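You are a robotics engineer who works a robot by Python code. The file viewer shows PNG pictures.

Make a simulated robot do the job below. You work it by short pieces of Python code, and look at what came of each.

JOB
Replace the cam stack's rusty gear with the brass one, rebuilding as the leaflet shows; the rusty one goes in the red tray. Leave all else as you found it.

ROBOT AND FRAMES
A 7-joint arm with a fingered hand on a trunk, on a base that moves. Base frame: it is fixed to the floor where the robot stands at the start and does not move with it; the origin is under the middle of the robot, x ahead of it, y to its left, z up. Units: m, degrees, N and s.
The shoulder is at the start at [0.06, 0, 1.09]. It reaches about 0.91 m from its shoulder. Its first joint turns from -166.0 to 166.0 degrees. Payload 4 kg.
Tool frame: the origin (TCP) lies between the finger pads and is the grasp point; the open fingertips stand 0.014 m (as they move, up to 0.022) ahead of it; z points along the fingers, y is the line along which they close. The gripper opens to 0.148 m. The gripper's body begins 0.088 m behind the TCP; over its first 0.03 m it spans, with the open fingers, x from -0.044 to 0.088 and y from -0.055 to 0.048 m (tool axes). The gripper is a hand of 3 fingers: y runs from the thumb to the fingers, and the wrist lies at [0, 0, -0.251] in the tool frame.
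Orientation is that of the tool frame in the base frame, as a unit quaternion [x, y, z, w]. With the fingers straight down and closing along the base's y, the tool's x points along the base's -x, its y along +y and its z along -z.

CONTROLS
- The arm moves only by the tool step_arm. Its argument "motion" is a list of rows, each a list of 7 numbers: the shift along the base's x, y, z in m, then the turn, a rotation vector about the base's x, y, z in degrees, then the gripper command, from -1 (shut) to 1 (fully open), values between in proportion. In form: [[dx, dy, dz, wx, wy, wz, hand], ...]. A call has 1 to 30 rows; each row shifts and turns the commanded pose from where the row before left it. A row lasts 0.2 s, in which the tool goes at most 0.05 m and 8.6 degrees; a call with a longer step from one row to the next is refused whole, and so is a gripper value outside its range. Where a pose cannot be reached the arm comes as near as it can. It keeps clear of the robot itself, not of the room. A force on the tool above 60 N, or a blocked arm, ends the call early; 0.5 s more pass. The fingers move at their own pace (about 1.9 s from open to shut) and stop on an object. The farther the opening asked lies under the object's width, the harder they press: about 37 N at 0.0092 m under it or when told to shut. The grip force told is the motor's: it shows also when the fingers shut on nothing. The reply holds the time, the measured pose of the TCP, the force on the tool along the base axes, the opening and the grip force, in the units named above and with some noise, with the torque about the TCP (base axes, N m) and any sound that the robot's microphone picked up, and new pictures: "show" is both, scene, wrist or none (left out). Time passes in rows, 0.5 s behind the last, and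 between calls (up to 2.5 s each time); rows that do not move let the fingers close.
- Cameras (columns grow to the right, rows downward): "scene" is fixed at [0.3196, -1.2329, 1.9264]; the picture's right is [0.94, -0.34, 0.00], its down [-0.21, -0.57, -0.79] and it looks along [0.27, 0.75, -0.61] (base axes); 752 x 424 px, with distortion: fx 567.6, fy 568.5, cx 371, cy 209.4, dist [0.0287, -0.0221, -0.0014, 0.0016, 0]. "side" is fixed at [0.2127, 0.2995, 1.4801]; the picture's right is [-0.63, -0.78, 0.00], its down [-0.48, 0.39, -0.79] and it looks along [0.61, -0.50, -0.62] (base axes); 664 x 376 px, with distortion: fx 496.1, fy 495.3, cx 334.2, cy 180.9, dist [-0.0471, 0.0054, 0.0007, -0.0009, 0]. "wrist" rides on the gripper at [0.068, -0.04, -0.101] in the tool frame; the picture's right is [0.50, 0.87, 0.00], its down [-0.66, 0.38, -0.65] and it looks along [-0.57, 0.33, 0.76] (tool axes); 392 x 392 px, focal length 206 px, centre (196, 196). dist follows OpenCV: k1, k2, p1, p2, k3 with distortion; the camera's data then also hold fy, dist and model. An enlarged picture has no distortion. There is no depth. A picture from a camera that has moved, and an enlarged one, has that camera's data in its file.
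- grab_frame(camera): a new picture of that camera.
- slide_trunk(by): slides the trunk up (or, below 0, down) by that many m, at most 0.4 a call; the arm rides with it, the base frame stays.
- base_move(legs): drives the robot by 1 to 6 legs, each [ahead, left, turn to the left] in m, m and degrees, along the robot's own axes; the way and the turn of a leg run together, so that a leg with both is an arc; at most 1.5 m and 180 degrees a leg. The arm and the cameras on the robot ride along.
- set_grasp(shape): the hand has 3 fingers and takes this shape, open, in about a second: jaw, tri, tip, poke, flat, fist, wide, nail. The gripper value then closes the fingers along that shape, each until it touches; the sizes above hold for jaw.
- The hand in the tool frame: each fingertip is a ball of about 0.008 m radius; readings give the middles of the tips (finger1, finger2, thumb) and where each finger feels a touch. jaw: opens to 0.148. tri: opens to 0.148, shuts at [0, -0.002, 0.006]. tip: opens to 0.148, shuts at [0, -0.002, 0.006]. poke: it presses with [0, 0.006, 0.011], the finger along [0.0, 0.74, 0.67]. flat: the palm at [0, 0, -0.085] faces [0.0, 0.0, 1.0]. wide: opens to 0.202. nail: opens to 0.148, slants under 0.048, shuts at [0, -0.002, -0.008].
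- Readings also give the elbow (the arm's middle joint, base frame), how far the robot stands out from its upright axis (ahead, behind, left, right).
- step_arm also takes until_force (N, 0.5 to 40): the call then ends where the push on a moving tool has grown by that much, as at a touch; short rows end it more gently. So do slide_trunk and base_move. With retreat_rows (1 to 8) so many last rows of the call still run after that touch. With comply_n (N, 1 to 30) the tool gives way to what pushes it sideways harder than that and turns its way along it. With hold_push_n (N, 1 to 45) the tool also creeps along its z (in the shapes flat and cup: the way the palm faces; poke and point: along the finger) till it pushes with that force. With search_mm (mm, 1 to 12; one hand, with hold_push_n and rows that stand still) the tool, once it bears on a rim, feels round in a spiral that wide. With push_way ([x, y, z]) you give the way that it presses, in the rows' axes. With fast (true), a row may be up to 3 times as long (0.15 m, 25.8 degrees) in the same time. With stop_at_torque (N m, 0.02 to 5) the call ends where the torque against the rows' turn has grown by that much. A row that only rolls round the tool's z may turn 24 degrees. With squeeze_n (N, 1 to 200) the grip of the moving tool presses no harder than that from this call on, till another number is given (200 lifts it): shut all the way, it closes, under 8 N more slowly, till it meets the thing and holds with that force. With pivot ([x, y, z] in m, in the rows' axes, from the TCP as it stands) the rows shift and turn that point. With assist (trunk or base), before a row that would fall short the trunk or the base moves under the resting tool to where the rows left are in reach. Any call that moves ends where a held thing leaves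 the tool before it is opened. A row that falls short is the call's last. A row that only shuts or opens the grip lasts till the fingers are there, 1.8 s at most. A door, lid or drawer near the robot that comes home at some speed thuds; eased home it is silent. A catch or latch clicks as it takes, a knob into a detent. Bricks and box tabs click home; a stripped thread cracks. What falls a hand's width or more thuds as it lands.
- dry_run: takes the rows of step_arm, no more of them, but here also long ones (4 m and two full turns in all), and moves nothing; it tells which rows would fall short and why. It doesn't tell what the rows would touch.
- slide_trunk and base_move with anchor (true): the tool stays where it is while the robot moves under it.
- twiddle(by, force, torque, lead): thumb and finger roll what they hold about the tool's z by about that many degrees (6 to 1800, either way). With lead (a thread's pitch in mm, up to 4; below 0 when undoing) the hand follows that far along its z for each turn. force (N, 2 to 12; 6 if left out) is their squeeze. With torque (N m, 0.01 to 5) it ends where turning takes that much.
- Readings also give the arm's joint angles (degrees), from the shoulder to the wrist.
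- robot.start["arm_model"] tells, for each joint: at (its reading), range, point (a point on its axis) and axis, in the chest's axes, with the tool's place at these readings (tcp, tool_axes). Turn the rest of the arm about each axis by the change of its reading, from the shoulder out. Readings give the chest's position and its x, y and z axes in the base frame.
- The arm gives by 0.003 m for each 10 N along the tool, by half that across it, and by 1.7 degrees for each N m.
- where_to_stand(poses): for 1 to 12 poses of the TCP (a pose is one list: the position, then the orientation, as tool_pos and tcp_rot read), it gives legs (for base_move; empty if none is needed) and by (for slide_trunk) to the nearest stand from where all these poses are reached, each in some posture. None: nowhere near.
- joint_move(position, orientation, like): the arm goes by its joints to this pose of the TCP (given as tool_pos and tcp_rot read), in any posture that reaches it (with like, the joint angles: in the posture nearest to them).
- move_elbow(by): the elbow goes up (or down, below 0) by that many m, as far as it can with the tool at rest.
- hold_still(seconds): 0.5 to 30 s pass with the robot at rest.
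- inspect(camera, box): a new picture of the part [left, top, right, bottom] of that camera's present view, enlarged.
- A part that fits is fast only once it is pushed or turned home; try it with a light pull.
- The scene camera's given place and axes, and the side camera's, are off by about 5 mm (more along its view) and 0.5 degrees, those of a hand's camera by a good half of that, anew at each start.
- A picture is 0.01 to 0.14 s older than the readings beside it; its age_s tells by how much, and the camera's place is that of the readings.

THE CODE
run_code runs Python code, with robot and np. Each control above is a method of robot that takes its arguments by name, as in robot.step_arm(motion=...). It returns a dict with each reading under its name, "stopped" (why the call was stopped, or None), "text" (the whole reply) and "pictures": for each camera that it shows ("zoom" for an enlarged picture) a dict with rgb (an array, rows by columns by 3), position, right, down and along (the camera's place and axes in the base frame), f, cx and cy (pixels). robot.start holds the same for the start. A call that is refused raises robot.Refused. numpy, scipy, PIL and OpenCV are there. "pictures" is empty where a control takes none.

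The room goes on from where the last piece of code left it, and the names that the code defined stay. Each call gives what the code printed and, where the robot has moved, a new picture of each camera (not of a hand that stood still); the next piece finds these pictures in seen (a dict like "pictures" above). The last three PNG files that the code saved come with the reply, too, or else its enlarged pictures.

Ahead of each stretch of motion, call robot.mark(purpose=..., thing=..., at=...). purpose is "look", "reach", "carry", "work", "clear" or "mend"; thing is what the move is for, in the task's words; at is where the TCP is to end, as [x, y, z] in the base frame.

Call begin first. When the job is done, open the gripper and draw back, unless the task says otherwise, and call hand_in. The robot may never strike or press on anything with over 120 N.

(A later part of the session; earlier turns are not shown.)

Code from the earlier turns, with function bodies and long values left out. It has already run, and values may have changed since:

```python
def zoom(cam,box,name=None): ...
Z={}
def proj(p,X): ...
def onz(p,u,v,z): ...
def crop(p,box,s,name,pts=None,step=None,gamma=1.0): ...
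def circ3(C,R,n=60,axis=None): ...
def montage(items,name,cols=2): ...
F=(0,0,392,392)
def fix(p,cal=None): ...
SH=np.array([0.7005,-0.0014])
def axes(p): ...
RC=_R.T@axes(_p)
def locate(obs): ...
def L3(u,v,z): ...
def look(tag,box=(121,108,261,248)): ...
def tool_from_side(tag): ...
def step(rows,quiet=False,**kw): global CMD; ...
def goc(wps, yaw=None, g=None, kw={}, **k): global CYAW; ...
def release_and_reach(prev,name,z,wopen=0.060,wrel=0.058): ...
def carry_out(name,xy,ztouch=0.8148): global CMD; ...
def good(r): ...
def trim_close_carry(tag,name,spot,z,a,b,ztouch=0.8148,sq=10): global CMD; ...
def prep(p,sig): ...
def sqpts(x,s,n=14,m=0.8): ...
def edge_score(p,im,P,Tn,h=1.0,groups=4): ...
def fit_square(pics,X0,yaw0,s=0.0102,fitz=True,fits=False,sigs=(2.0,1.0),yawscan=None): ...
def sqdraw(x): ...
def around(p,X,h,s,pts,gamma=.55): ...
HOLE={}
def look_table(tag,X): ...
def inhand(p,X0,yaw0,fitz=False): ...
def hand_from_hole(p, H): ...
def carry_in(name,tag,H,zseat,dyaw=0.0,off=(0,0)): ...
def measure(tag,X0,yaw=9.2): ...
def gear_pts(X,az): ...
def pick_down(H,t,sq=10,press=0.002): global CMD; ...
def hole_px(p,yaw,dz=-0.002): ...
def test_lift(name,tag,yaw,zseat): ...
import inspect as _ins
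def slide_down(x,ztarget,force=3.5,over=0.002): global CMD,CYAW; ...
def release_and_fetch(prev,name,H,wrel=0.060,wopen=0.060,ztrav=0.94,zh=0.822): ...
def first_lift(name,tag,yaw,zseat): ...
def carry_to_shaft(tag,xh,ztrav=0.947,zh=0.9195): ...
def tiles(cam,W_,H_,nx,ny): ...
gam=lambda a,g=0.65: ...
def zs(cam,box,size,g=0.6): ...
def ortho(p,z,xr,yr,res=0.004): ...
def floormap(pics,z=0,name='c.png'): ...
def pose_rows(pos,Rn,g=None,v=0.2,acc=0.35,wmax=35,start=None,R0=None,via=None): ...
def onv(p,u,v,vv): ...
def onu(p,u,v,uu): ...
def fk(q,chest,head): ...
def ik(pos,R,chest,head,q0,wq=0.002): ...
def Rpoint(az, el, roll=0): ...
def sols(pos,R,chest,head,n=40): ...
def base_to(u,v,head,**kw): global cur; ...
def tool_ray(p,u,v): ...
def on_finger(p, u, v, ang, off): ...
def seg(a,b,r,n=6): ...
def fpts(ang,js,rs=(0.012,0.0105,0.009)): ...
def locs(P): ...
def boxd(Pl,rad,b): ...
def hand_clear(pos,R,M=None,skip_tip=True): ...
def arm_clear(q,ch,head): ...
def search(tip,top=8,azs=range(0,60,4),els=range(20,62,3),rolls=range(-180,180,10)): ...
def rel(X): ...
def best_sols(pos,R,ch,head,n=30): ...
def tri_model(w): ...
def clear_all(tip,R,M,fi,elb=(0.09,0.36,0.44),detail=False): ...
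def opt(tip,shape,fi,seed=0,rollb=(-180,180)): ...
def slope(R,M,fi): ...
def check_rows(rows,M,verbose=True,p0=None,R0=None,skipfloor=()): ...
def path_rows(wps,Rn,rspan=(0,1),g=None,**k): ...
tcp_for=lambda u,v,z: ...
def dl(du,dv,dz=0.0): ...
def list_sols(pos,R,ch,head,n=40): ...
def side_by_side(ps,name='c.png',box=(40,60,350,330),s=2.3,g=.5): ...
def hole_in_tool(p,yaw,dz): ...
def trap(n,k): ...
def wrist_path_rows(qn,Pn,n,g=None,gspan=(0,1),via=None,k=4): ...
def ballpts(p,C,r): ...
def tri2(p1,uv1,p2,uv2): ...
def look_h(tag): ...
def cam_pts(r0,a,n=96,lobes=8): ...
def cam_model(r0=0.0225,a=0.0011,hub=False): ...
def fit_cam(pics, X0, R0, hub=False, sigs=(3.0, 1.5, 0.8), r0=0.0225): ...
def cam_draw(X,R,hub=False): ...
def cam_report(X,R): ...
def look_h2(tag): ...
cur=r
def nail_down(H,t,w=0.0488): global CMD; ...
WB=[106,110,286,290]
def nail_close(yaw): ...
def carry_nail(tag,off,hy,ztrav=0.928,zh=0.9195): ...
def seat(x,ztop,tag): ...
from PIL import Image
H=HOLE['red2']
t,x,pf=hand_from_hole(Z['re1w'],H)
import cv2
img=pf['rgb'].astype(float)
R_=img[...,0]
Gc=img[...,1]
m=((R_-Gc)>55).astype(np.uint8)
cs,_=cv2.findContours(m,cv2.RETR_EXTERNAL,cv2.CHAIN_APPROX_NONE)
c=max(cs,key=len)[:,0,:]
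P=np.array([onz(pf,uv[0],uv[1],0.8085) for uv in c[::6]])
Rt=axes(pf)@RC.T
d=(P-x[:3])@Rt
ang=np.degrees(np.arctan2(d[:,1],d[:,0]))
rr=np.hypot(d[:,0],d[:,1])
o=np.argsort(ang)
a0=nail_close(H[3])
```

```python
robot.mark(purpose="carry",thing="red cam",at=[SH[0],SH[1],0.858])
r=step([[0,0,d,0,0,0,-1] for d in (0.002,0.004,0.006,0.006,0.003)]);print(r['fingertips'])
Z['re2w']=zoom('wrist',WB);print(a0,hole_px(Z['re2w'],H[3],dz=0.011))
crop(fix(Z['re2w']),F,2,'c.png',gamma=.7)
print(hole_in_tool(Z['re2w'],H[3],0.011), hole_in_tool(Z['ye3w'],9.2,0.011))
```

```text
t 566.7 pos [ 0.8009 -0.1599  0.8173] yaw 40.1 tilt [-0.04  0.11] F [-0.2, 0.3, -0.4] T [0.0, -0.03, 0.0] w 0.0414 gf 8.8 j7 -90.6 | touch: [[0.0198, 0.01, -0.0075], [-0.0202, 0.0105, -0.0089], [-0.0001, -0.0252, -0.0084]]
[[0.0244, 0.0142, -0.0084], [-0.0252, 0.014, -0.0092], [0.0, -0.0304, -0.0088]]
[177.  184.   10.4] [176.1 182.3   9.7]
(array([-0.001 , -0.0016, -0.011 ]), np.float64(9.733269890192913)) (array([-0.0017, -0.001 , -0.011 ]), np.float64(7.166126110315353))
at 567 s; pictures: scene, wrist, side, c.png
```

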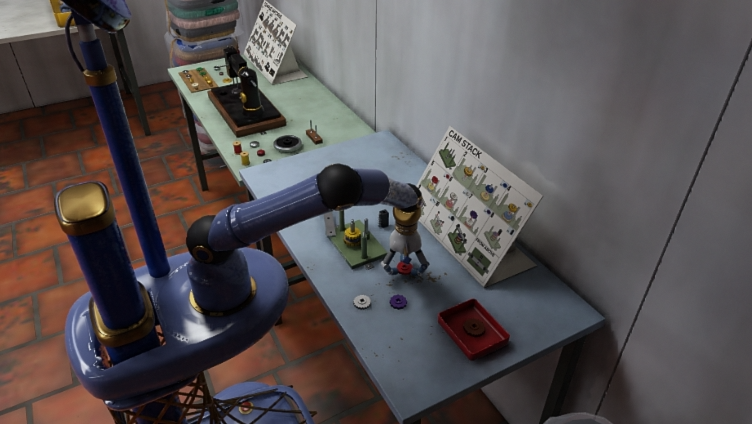

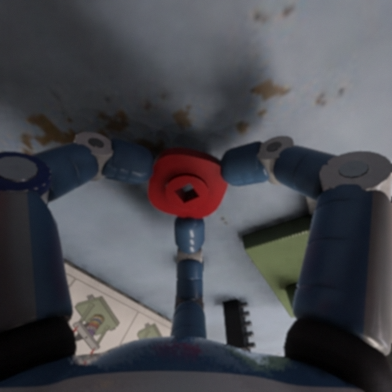

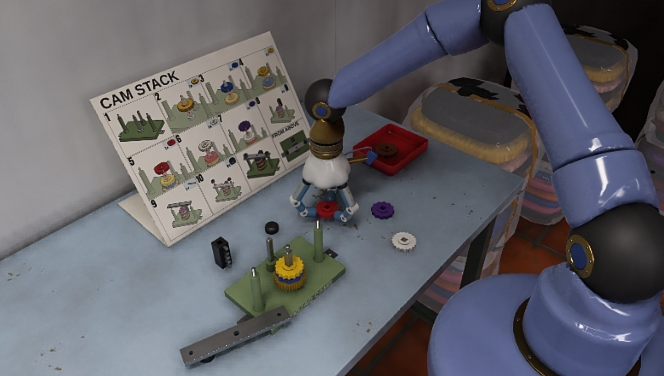

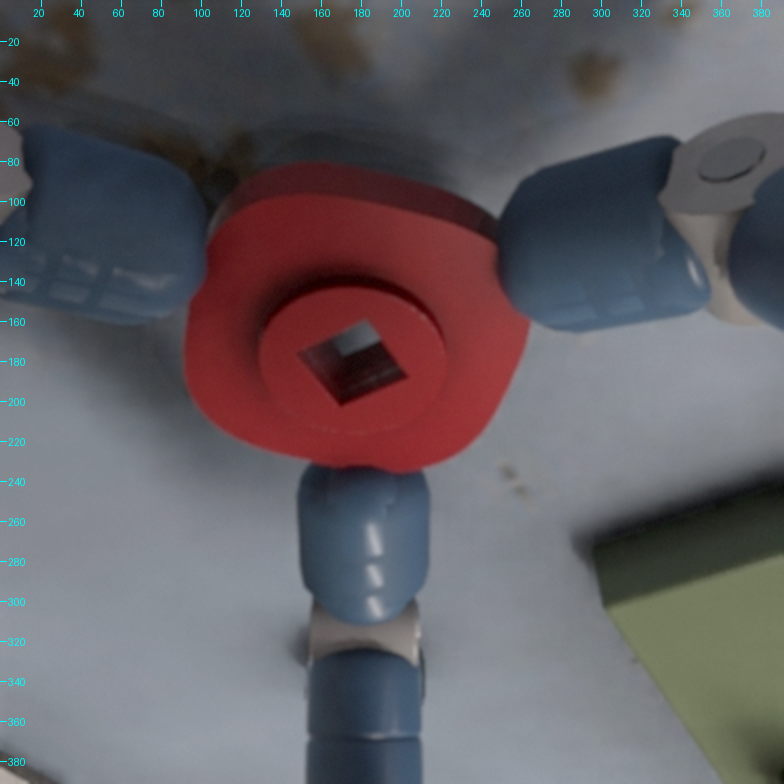

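```python
print(hole_px(zoom('wrist',WB),H[3],dz=0.011))
def off_fixed(tag,yaw):
    T=np.array(cur['tool_pos']);X0=T+[0,-0.001,0.0118]
    ps0=fix(robot.grab_frame(camera='side')['pictures']['side']);pc0=fix(robot.grab_frame(camera='scene')['pictures']['scene'])
    us=proj(ps0,X0);uc=proj(pc0,X0)
    Z[tag+'s']=zoom('side',[int(us[0]-55),int(us[1]-31),int(us[0]+55),int(us[1]+31)]);Z[tag+'c']=zoom('scene',[int(uc[0]-62),int(uc[1]-35),int(uc[0]+63),int(uc[1]+35)])
    ps,pc=fix(Z[tag+'s']),fix(Z[tag+'c']);best=None
    for d in ([0,0,0],[.0015,0,0],[-.0015,0,0],[0,.0015,0],[0,-.0015,0],[0,0,.0015],[0,0,-.0015]):
        c=fit_square([ps,pc],X0+d,yaw,s=0.01035,sigs=(3.0,1.5,0.8))
        if best is None or c[1]>best[1]: best=c
    x=best[0];rim=circ3(x[:3],0.011)
    montage([around(ps,x[:3],120,3,np.vstack([sqdraw(x),rim])),around(pc,x[:3],72,5,np.vstack([sqdraw(x),rim]))],'a.png')
    print('off',x[:3]-T,'yaw',x[3],best[1]);return x[:3]-T,x[3]
off,hy=off_fixed('re3',9.7)
```

```text
[176.1 182.3   9.7]
off [ 0.0001 -0.002   0.0114] yaw 9.769520604085919 3.8082714080810547
at 567 s; pictures: a.png
```

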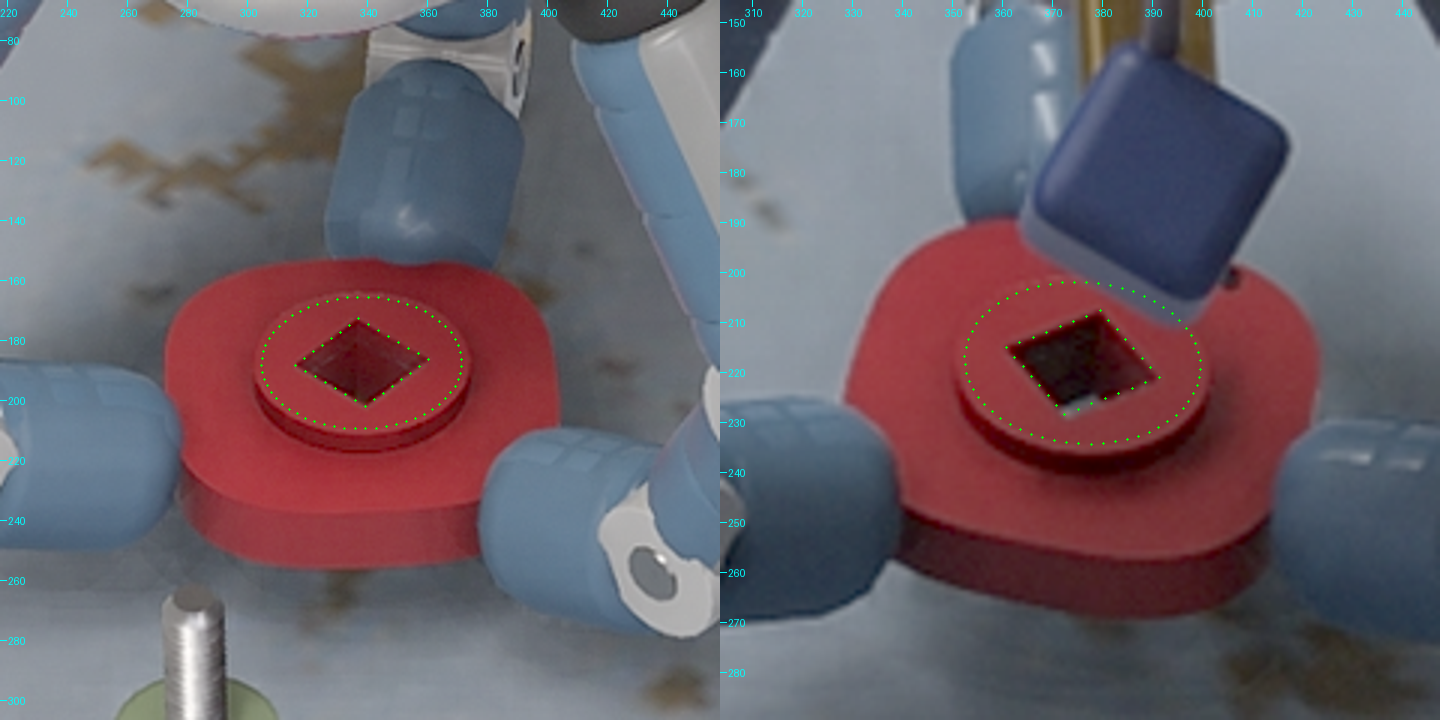

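```python
CMD=np.array(cur['tool_pos'])
r=step([[0,0,d,0,0,0,-1] for d in (0.003,0.006,0.007,0.006,0.003)]);print(r['fingertips'])
print(hole_px(zoom('wrist',WB),H[3],dz=0.011))
```

```text
t 568.0 pos [ 0.8023 -0.161   0.8421] yaw 40.1 tilt [-0.04  0.11] F [-0.2, -0.7, -0.7] T [0.03, 0.0, 0.01] w 0.0415 gf 9.3 j7 -92.1 | touch: [[0.02, 0.0095, -0.0078], [-0.0191, 0.0106, -0.0097], [0.0004, -0.0258, -0.0089]]
[[0.026, 0.0126, -0.0082], [-0.0253, 0.0124, -0.0092], [0.0, -0.0304, -0.0088]]
[175.4 181.4  10. ]
at 568 s; pictures: scene, wrist, side, 807_zoom.png
```

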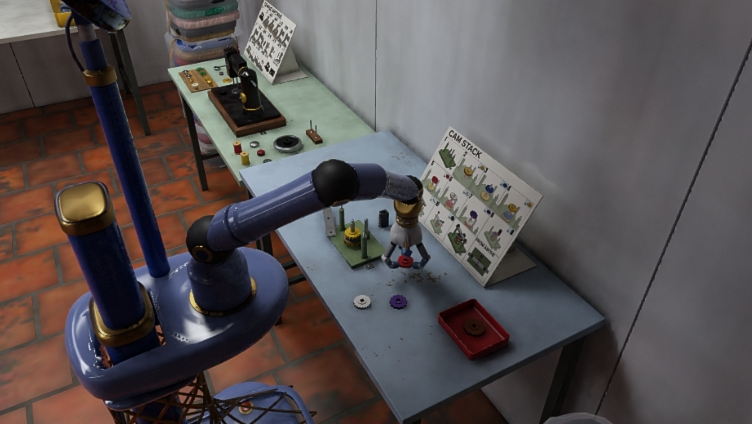

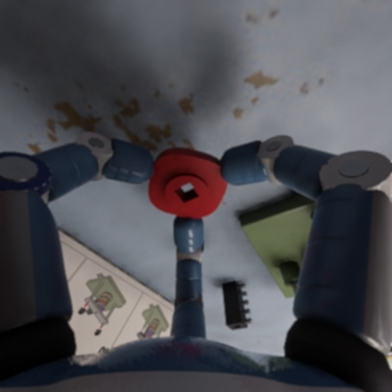

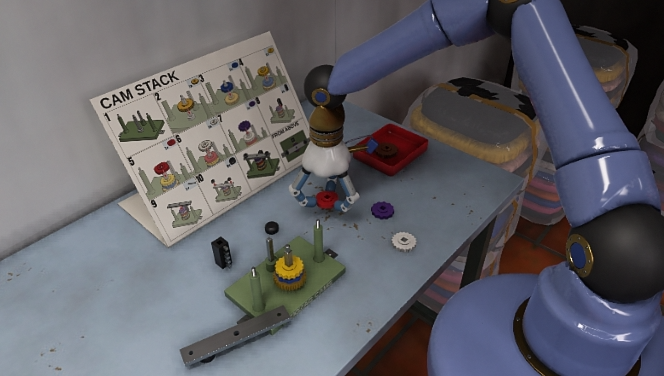

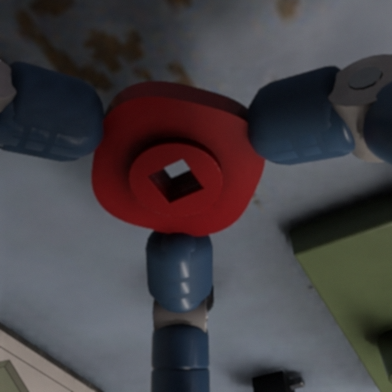

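```python
Z['re4w']=zoom('wrist',WB)
A=Z['re2w']['rgb'];B=Z['re4w']['rgb']
def blue(im):
    im=im.astype(np.float32);im=cv2.GaussianBlur(im,(0,0),1.0);return (im[...,2]-im[...,0])/(im.sum(2)+10)
def shift_of(A,B,box,f=blue):
    a=f(A);b=f(B);l,t_,r_,b_=box
    tpl=a[t_:b_,l:r_];m=8;src=b[t_-m:b_+m,l-m:r_+m]
    res=cv2.matchTemplate(src,tpl,cv2.TM_CCOEFF_NORMED);_,mx,_,(i,j)=cv2.minMaxLoc(res)
    def sub(v): return 0.5*(v[0]-v[2])/(v[0]-2*v[1]+v[2])
    return round(i-m+sub(res[j,i-1:i+2]),2),round(j-m+sub(res[j-1:j+2,i]),2),round(mx,3)
for n,bx in dict(left=[20,55,92,170],right=[262,60,335,172],thumb=[140,245,222,318],camL=[82,165,150,240],camR=[215,172,275,240],camT=[125,72,235,100]).items(): print(n,shift_of(A,B,bx))
Image.fromarray(np.hstack([cv2.resize(A[60:330,60:300],None,fx=3,fy=3),cv2.resize(B[60:330,60:300],None,fx=3,fy=3)])).save('a.png')
off,hy=off_fixed('re5',9.8);import shutil;shutil.copy('a.png','b.png')
Image.fromarray(np.hstack([cv2.resize(A[60:330,60:300],None,fx=3,fy=3),cv2.resize(B[60:330,60:300],None,fx=3,fy=3)])).save('a.png')
```

```text
left (np.float32(0.96), np.float32(0.87), 0.922)
right (np.float32(-0.45), np.float32(-1.39), 0.988)
thumb (np.float32(-2.17), np.float32(0.27), 0.993)
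camL (np.float32(0.53), np.float32(-0.63), 0.998)
camR (np.float32(0.25), np.float32(-0.52), 0.999)
camT (np.float32(0.24), np.float32(1.07), 0.954)
off [-0.0004 -0.0017  0.0118] yaw 8.297600464508157 3.893331527709961
at 568 s; pictures: b.png, a.png
```

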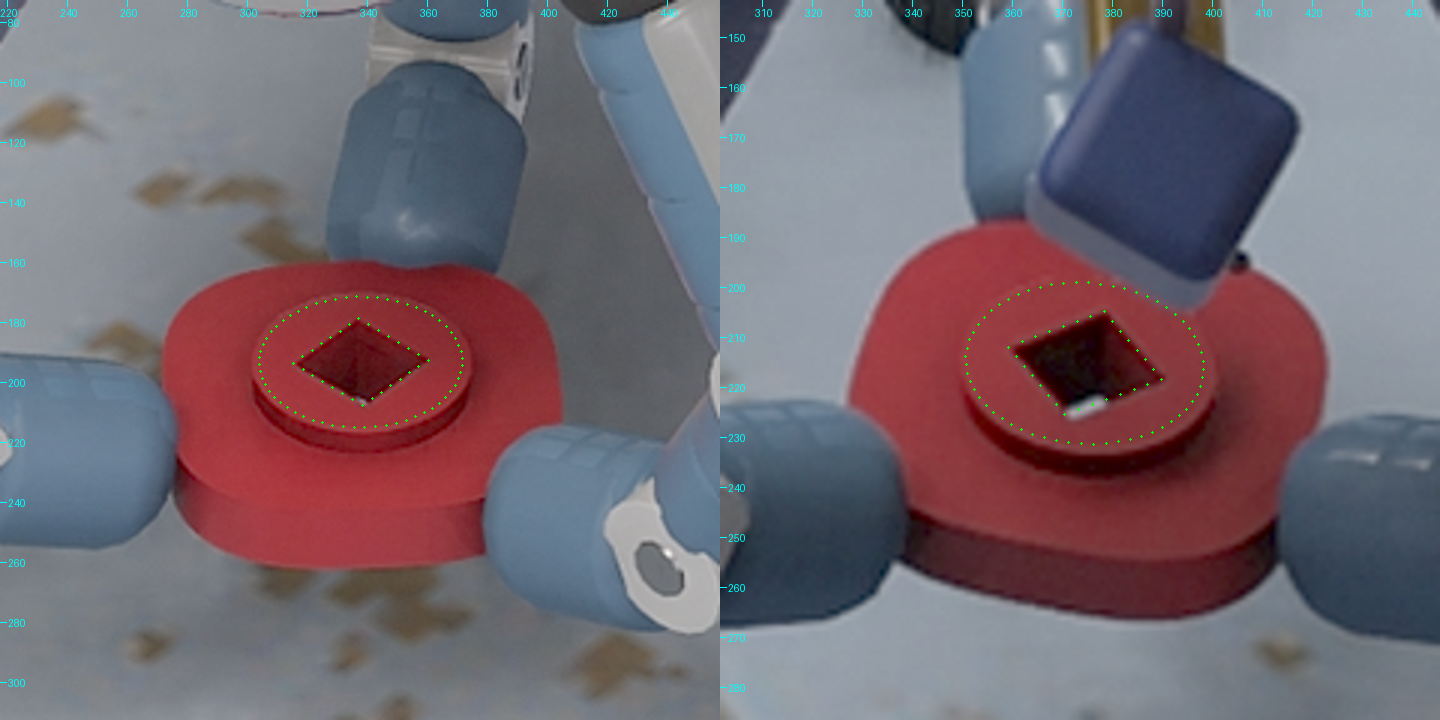

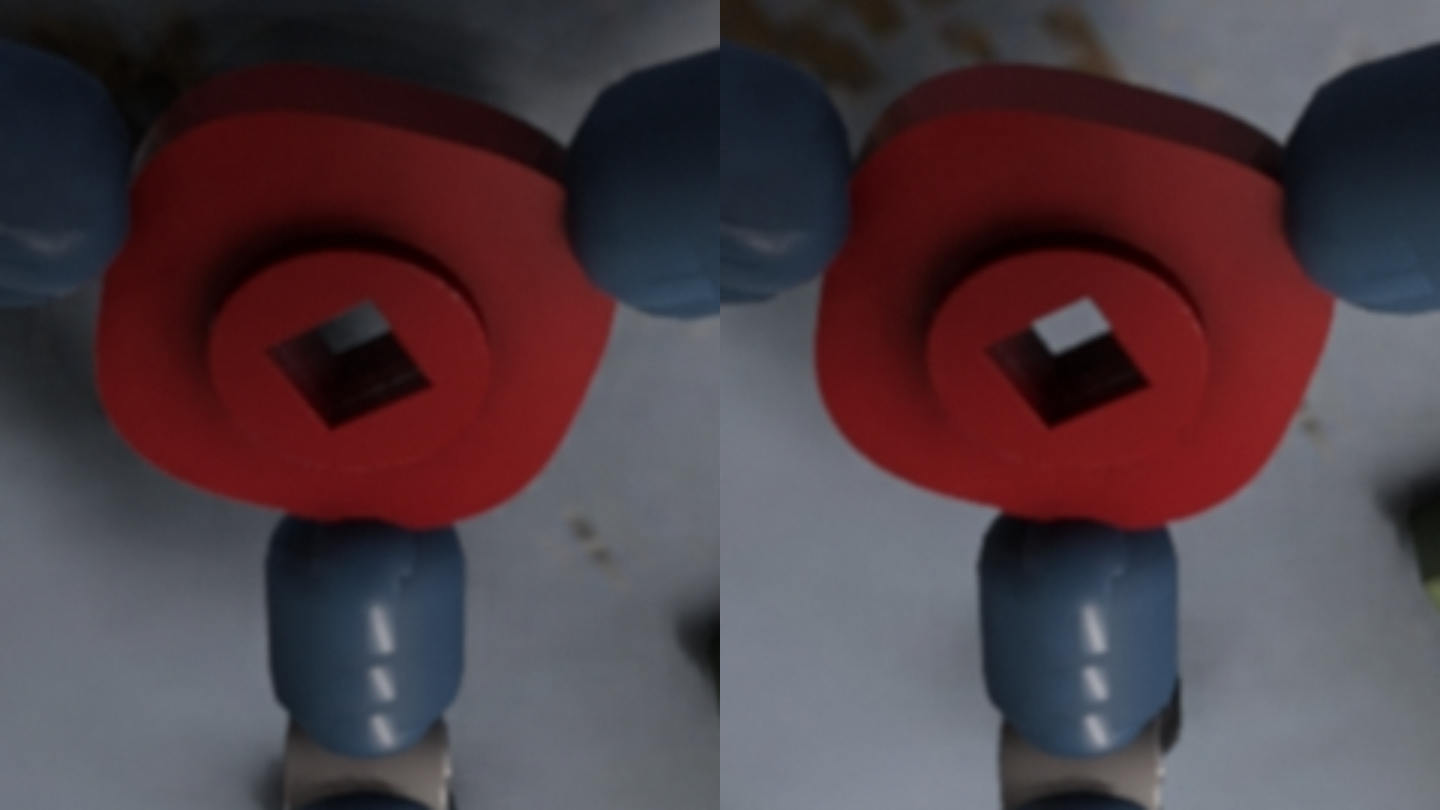

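```python
x,xw=carry_nail('re6',np.array([-0.0002,-0.0015,0.0117]),9.6)
```

```text
t 572.4 pos [ 0.7002 -0.0002  0.9083] yaw 39.6 tilt [-0.25  0.03] F [-0.7, -0.8, 0.2] T [0.01, -0.03, -0.01] w 0.0413 gf 9.7 j7 -69.9 | touch: [[0.0207, 0.01, -0.0087], [-0.0199, 0.0109, -0.0093], [-0.0005, -0.0241, -0.0079]]
[[0.026, 0.0126, -0.0082], [-0.0246, 0.0133, -0.008], [0.0, -0.0304, -0.0088]]
px [176.2 181.9  10.7]
hole [ 0.0015 -0.0009  0.919 ] yaw 10.7 score 3.7
wrist yaw 10.9 offset [-0.001   0.0017]
at 572 s; pictures: scene, wrist, side, a.png, c.png
```

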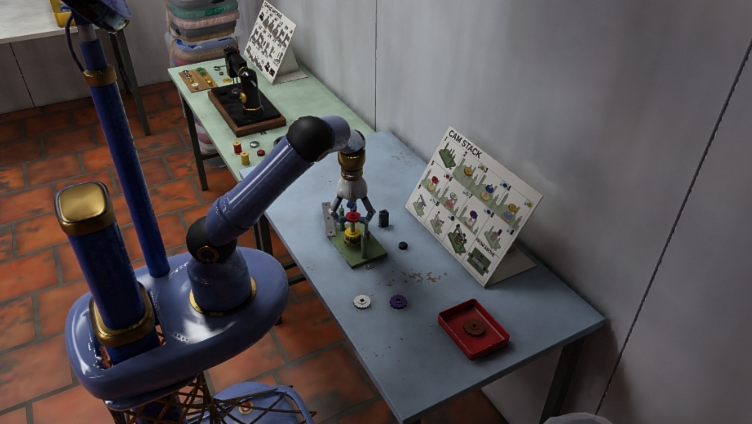

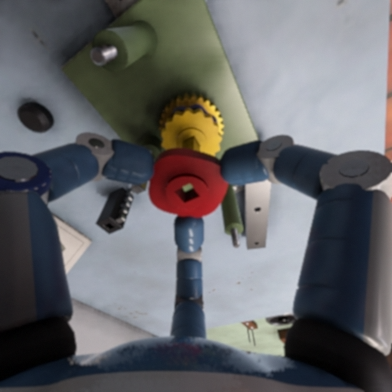

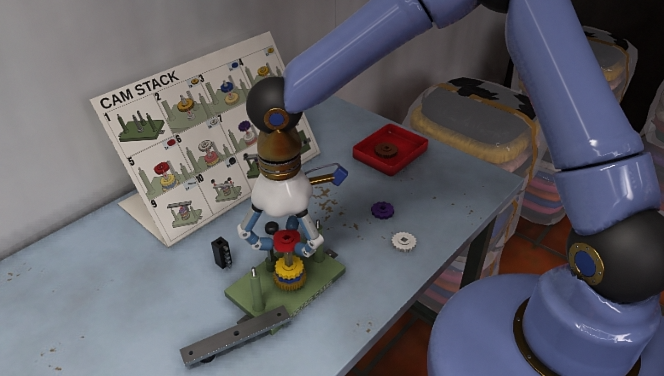

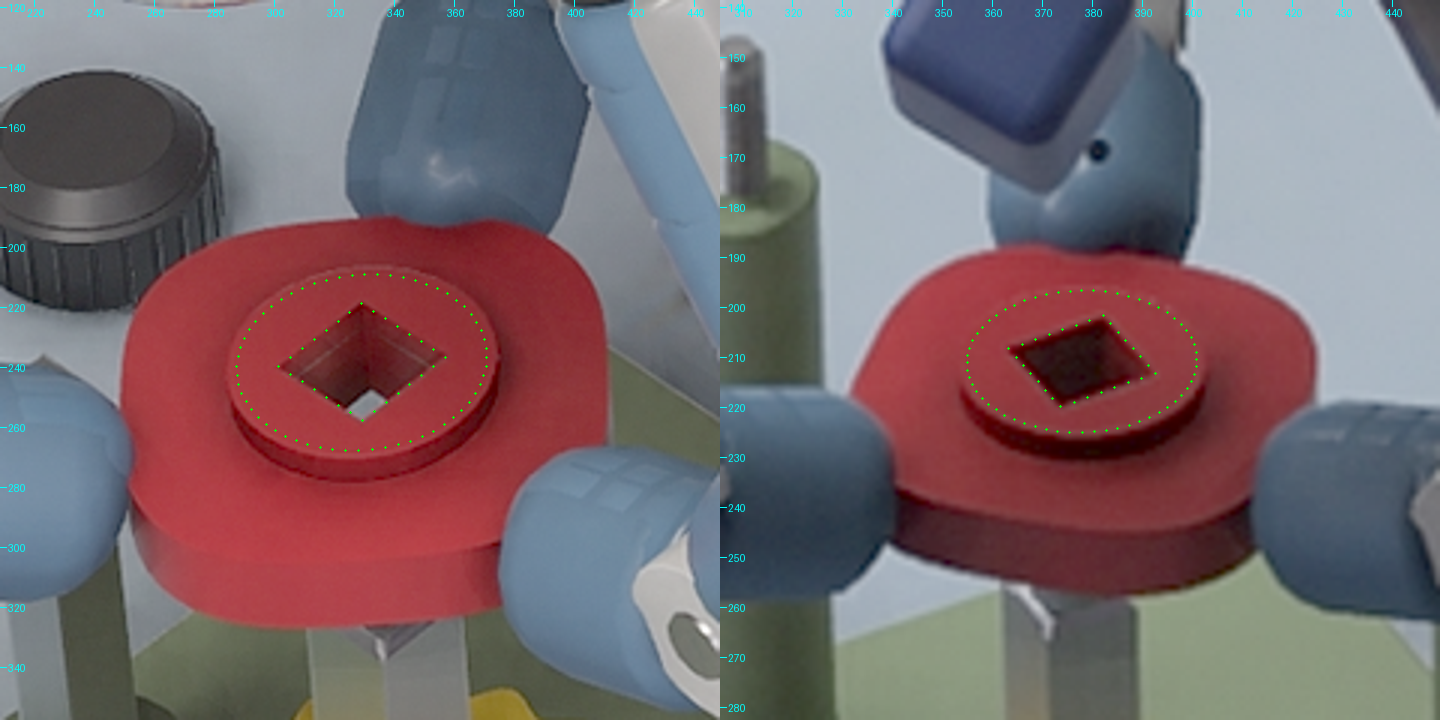

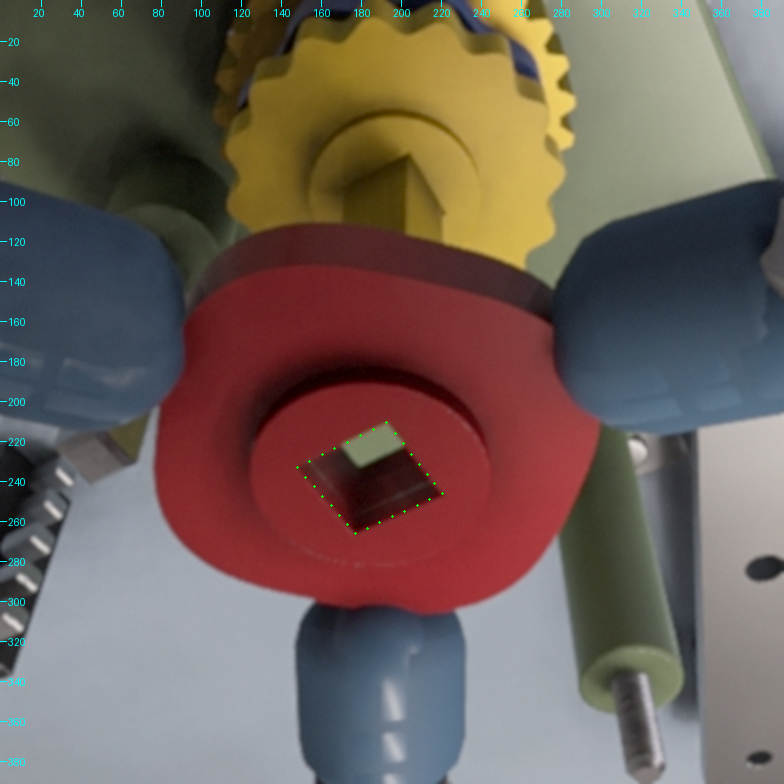

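```python
robot.mark(purpose="carry",thing="red cam",at=[SH[0],SH[1],0.858])
seat(x,0.869,'re7')
```

```text
t 575.0 pos [0.6996 0.0009 0.8703] yaw 38.4 tilt [ 0.04 -0.11] F [1.4, 0.8, -0.2] T [0.0, 0.04, 0.0] w 0.041 gf 9.0 j7 -65.5 STOP stopped in row 11: the force on the tool changed by as much as was asked; the commanded pose now lies on the row's line, as far along as the tool got | touch: [[0.0206, 0.0098, -0.0072], [-0.0198, 0.0095, -0.0078], [-0.0005, -0.0247, -0.0079]]
[[0.026, 0.0126, -0.0082], [-0.0246, 0.0133, -0.008], [0.0, -0.0304, -0.0088]]
at 575 s; pictures: scene, wrist, side, a.png
```

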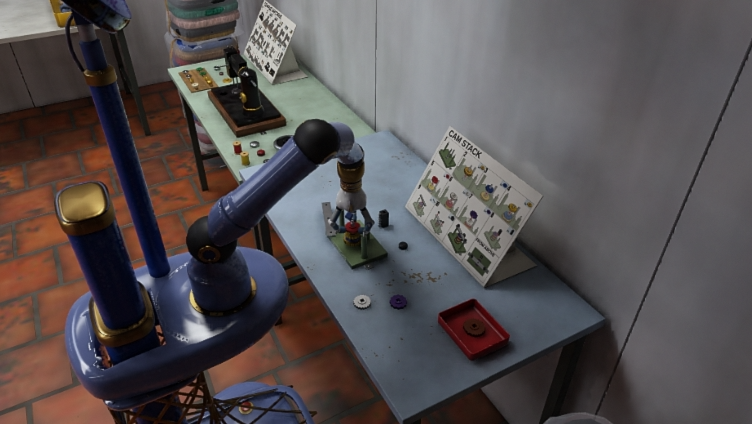

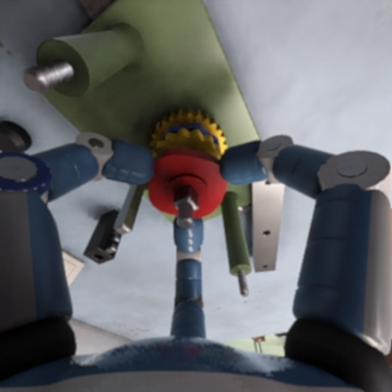

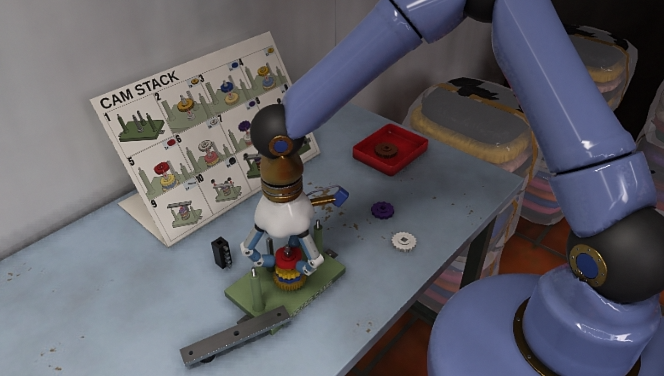

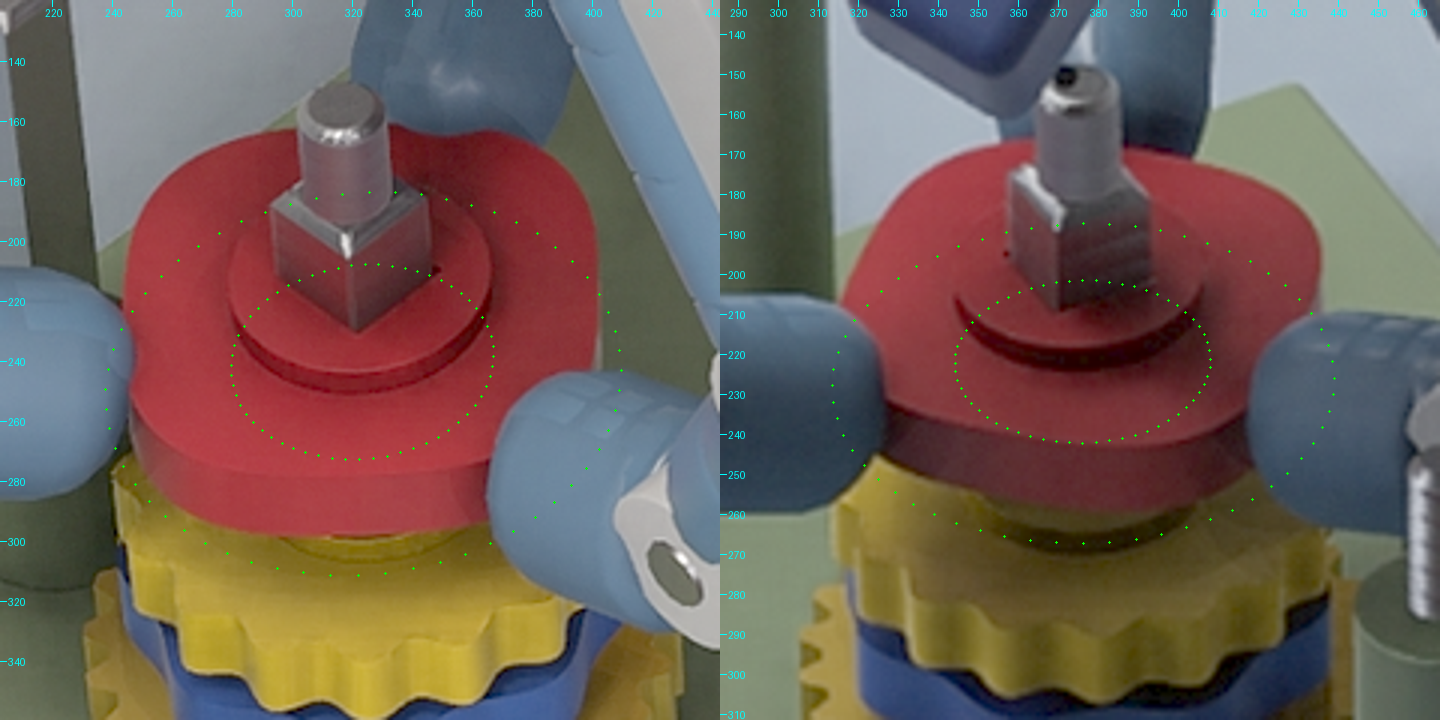

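```python
def show_seat(ztop,tag):
    Z[tag+'s']=zoom('side',[235,220,345,282]);Z[tag+'c']=zoom('scene',[305,200,400,254]);ps,pc=fix(Z[tag+'s']),fix(Z[tag+'c'])
    P_=np.vstack([circ3(np.r_[SH,ztop],0.012),circ3(np.r_[SH,ztop-0.0025],0.0236)])
    montage([around(ps,np.r_[SH,ztop],120,3,P_),around(pc,np.r_[SH,ztop],90,4,P_)],'a.png')
r=step([[0.0004,0.0002,-0.002,0,0,0,-1]]+[[0,0,-0.003,0,0,0,-1]]*4+[[0,0,-0.001,0,0,0,-1]],until_force=5);print(r['fingertips'])
show_seat(0.869,'re8')
```

```text
t 576.9 pos [0.6989 0.0006 0.8579] yaw 38.4 tilt [ 0.04 -0.11] F [0.7, 1.5, 2.2] T [0.03, 0.02, 0.02] w 0.0412 gf 8.8 j7 -64.7 STOP stopped in row 6: the force on the tool changed by as much as was asked; the commanded pose now lies on the row's line, as far along as the tool got | touch: [[0.0204, 0.01, -0.008], [-0.0206, 0.0112, -0.0081], [-0.0011, -0.0249, -0.0087]]
[[0.026, 0.0126, -0.0082], [-0.0246, 0.0133, -0.008], [0.0, -0.0304, -0.0088]]
at 577 s; pictures: scene, wrist, side, a.png
```

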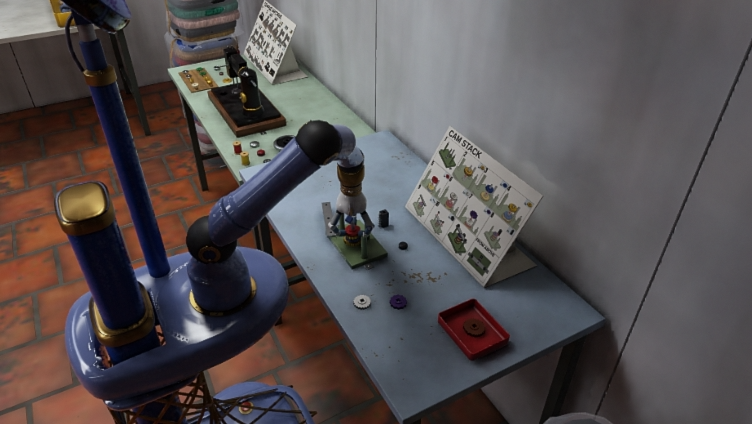

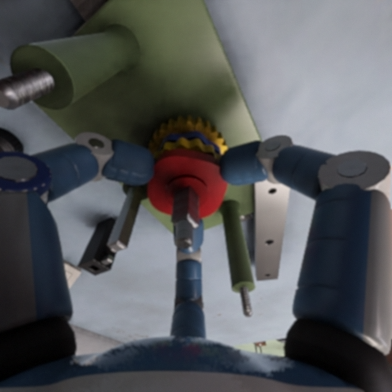

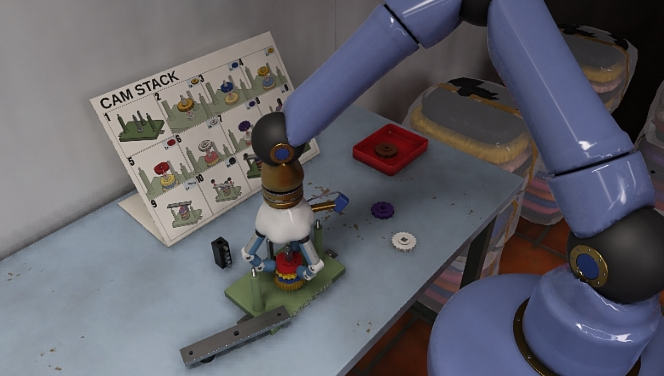

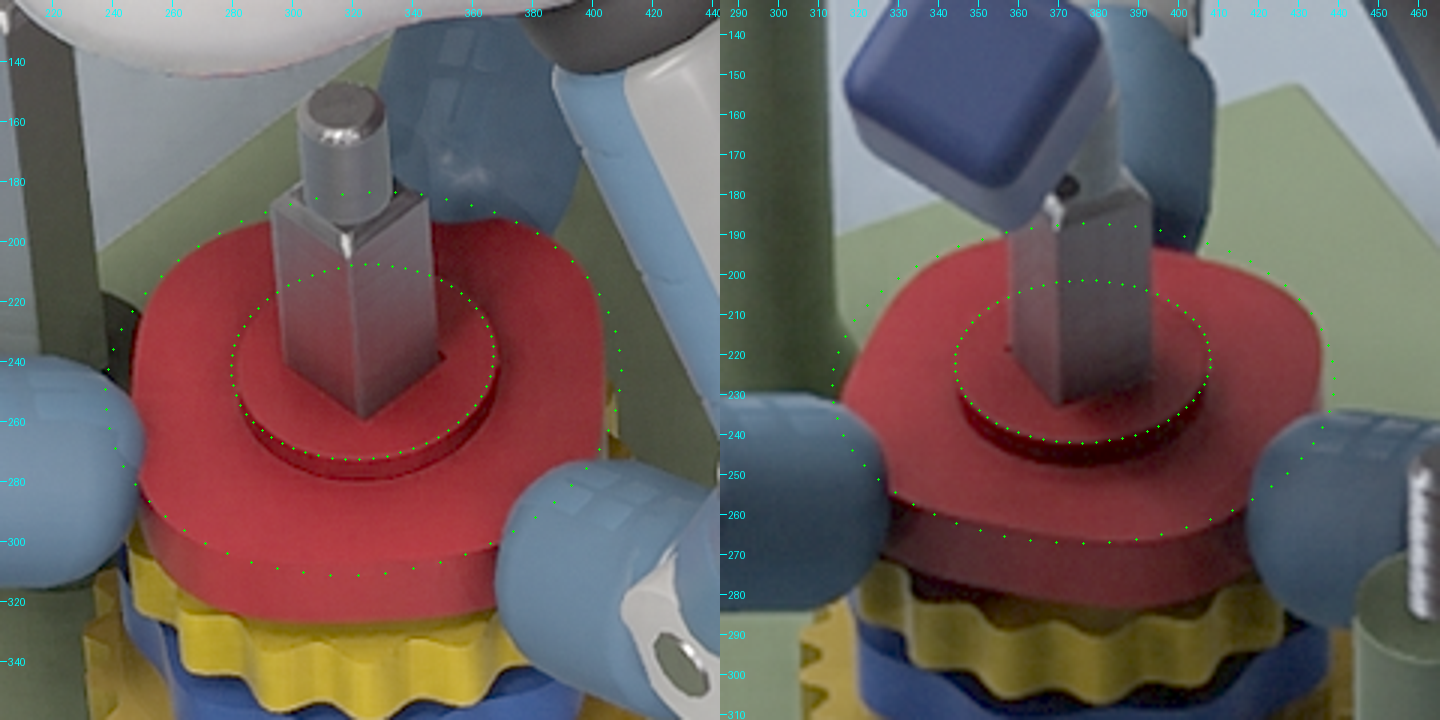

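```python
H=HOLE['white2']
release_and_fetch('red cam','white cam',H,wrel=0.052,wopen=0.052,ztrav=0.93,zh=0.818)
Z['wh1w']=zoom('wrist',[121,108,261,248]);t,x,pf=hand_from_hole(Z['wh1w'],H)
print('true tcp',t,'hole',H,'reading',cur['tool_pos'],x)
crop(pf,F,2,'c.png',gamma=1,pts=proj(pf,sqdraw(x)))
Z['wh1s']=zoom('side',[235,220,345,282]);Image.fromarray(Z['wh1s']['rgb']).save('a.png')
```

```text
released 0.0511 [0.6, -0.5, 0.3] None
t 581.6 pos [ 0.6512 -0.2318  0.8161] yaw 39.4 tilt [ 0.19 -0.18] F [0.2, -0.1, 0.0] T [-0.02, 0.01, 0.02] w 0.0513 gf 0.0 j7 -85.7
[[0.0289, 0.0166, -0.0065], [-0.0299, 0.0173, -0.0065], [-0.0006, -0.0336, -0.0062]]
true tcp [ 0.6503 -0.2314  0.8166] hole [ 0.6515 -0.2297  0.8114  9.5123  0.0103] reading [0.6512, -0.2318, 0.8161] [ 0.6522 -0.2292  0.8114  9.5896  0.0103]
at 582 s; pictures: scene, wrist, side, c.png, a.png
```

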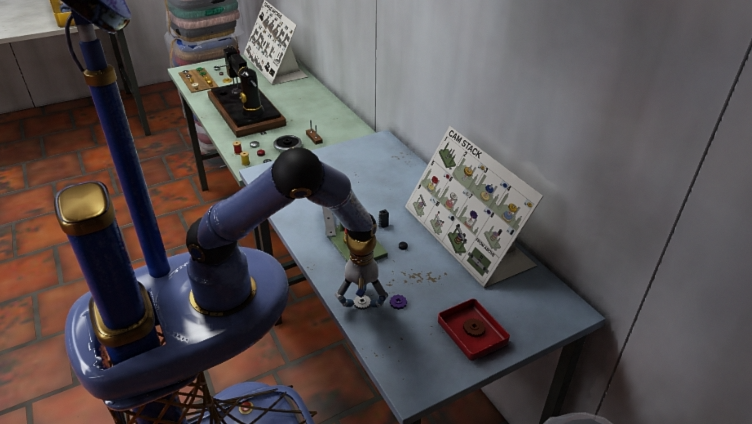

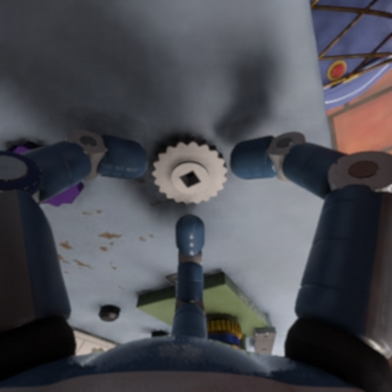

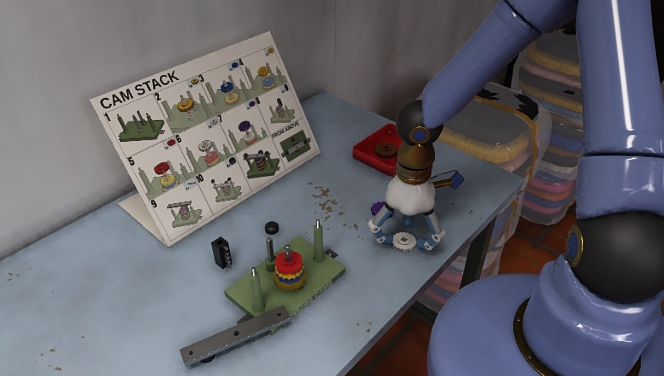

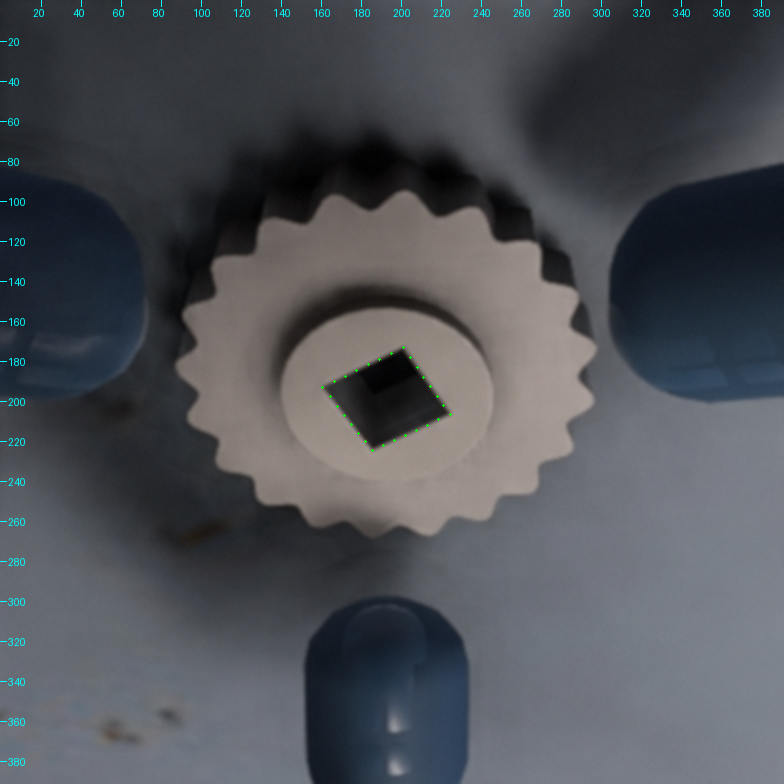

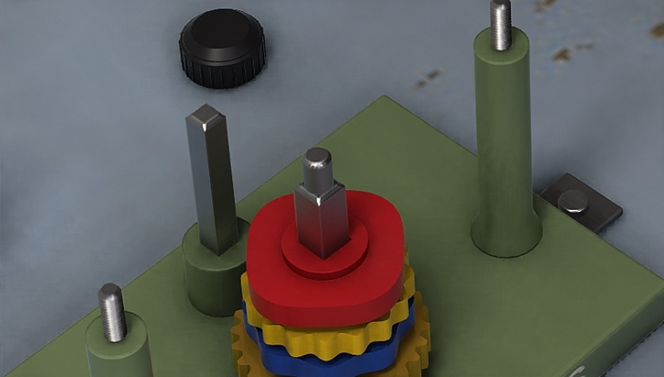

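```python
robot.mark(purpose="reach",thing="white cam",at=[H[0],H[1],0.800])
r=nail_down(H,t)
if r['tool_pos'][2]<0.8035:
    a0=nail_close(H[3])
crop(fix(zoom('wrist',WB)),F,2,'c.png',gamma=1)
```

```text
t 584.7 pos [ 0.6515 -0.2279  0.8013] yaw 39.4 tilt [ 0.19 -0.18] F [-0.1, 0.6, 2.4] T [0.04, 0.02, -0.01] w 0.0491 gf 0.0 j7 -82.6 | touch: [[0.0238, 0.0154, 0.0012], [-0.0237, 0.0148, 0.0015], None] | a touch in row 10; it went on from row 11: 
[[0.0281, 0.0172, -0.0076], [-0.0286, 0.0166, -0.0084], [0.0001, -0.0323, -0.008]]
t 587.0 pos [ 0.6529 -0.2288  0.8001] yaw 39.5 tilt [ 0.44 -0.21] F [0.21, 0.08, 6.38] T [-0.06, -0.05, 0.0] w 0.0461 gf 3.5 j7 -82.1 | touch: [[0.0202, 0.0118, -0.007], [-0.0191, 0.0123, -0.0051], [0.0001, -0.0256, -0.003]]
[[0.0261, 0.0138, -0.0093], [-0.0256, 0.0141, -0.0079], [0.0005, -0.0308, -0.0084]]
t 587.7 pos [ 0.6529 -0.2291  0.7996] yaw 39.5 tilt [ 0.37 -0.35] F [0.08, -0.18, 5.42] T [-0.04, -0.04, 0.02] w 0.0458 gf 8.9 j7 -82.1 | touch: [[0.0198, 0.0115, -0.008], [-0.0192, 0.0113, -0.0081], [0.0004, -0.0256, -0.0069]]
[[0.0247, 0.014, -0.0094], [-0.0234, 0.013, -0.0092], [-0.0006, -0.0294, -0.0091]]
[177.  182.3  10. ]
at 588 s; pictures: scene, wrist, side, c.png
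```

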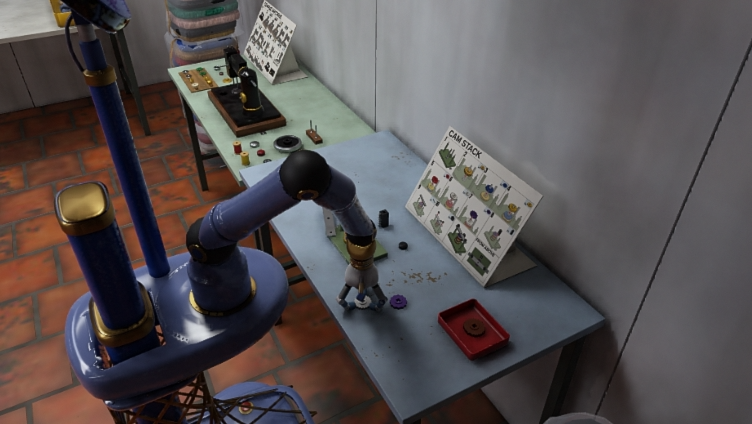

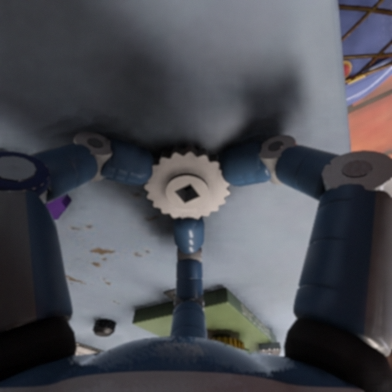

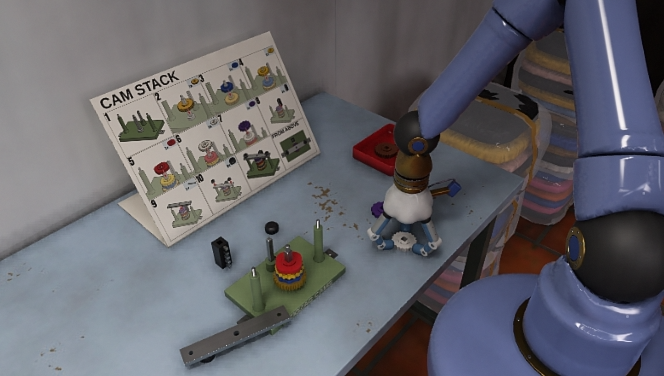

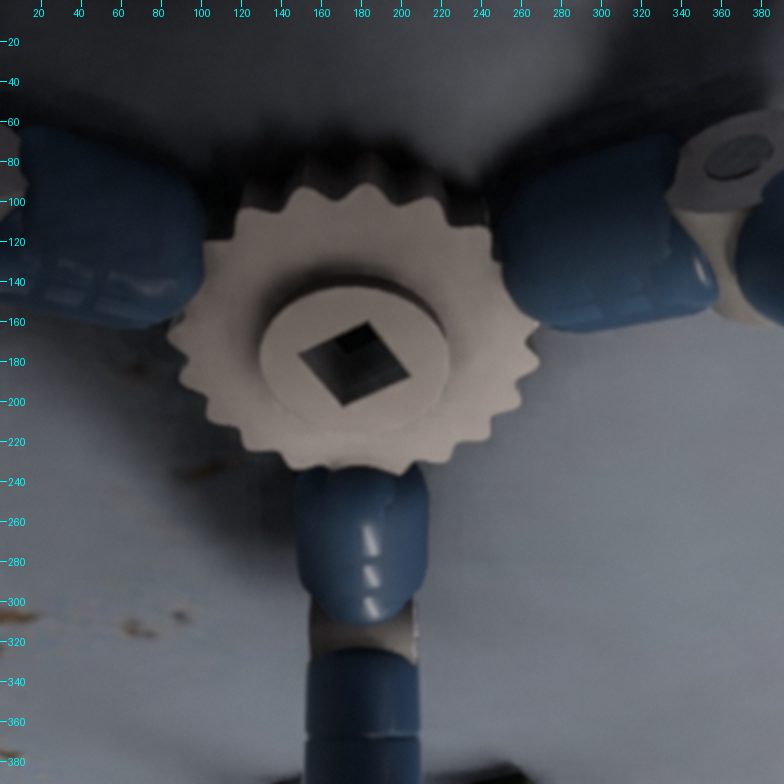

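```python
robot.mark(purpose="carry",thing="white cam",at=[SH[0],SH[1],0.869])
r=step([[0,0,d,0,0,0,-1] for d in (0.002,0.004,0.006,0.006,0.003)]);print(r['fingertips'])
Z['wh2w']=zoom('wrist',WB);print(a0,hole_px(Z['wh2w'],H[3],dz=0.011))
crop(fix(Z['wh2w']),F,2,'c.png',gamma=1)
off,hy=off_fixed('wh3',9.7)
```

```text
t 589.2 pos [ 0.6521 -0.2288  0.817 ] yaw 39.5 tilt [ 0.08 -0.22] F [0.4, 0.1, -0.1] T [0.01, 0.01, 0.03] w 0.0455 gf 9.0 j7 -85.5 | touch: [[0.0208, 0.0096, -0.0091], [-0.0198, 0.0102, -0.0083], [0.0003, -0.0253, -0.0085]]
[[0.0247, 0.014, -0.0094], [-0.0234, 0.013, -0.0092], [0.0009, -0.0311, -0.0076]]
[177.  182.3  10. ] [175.7 181.2   9.8]
off [ 0.0008 -0.0019  0.0124] yaw 10.844780682742206 3.897382974624634
at 589 s; pictures: scene, wrist, side, c.png, a.png
```

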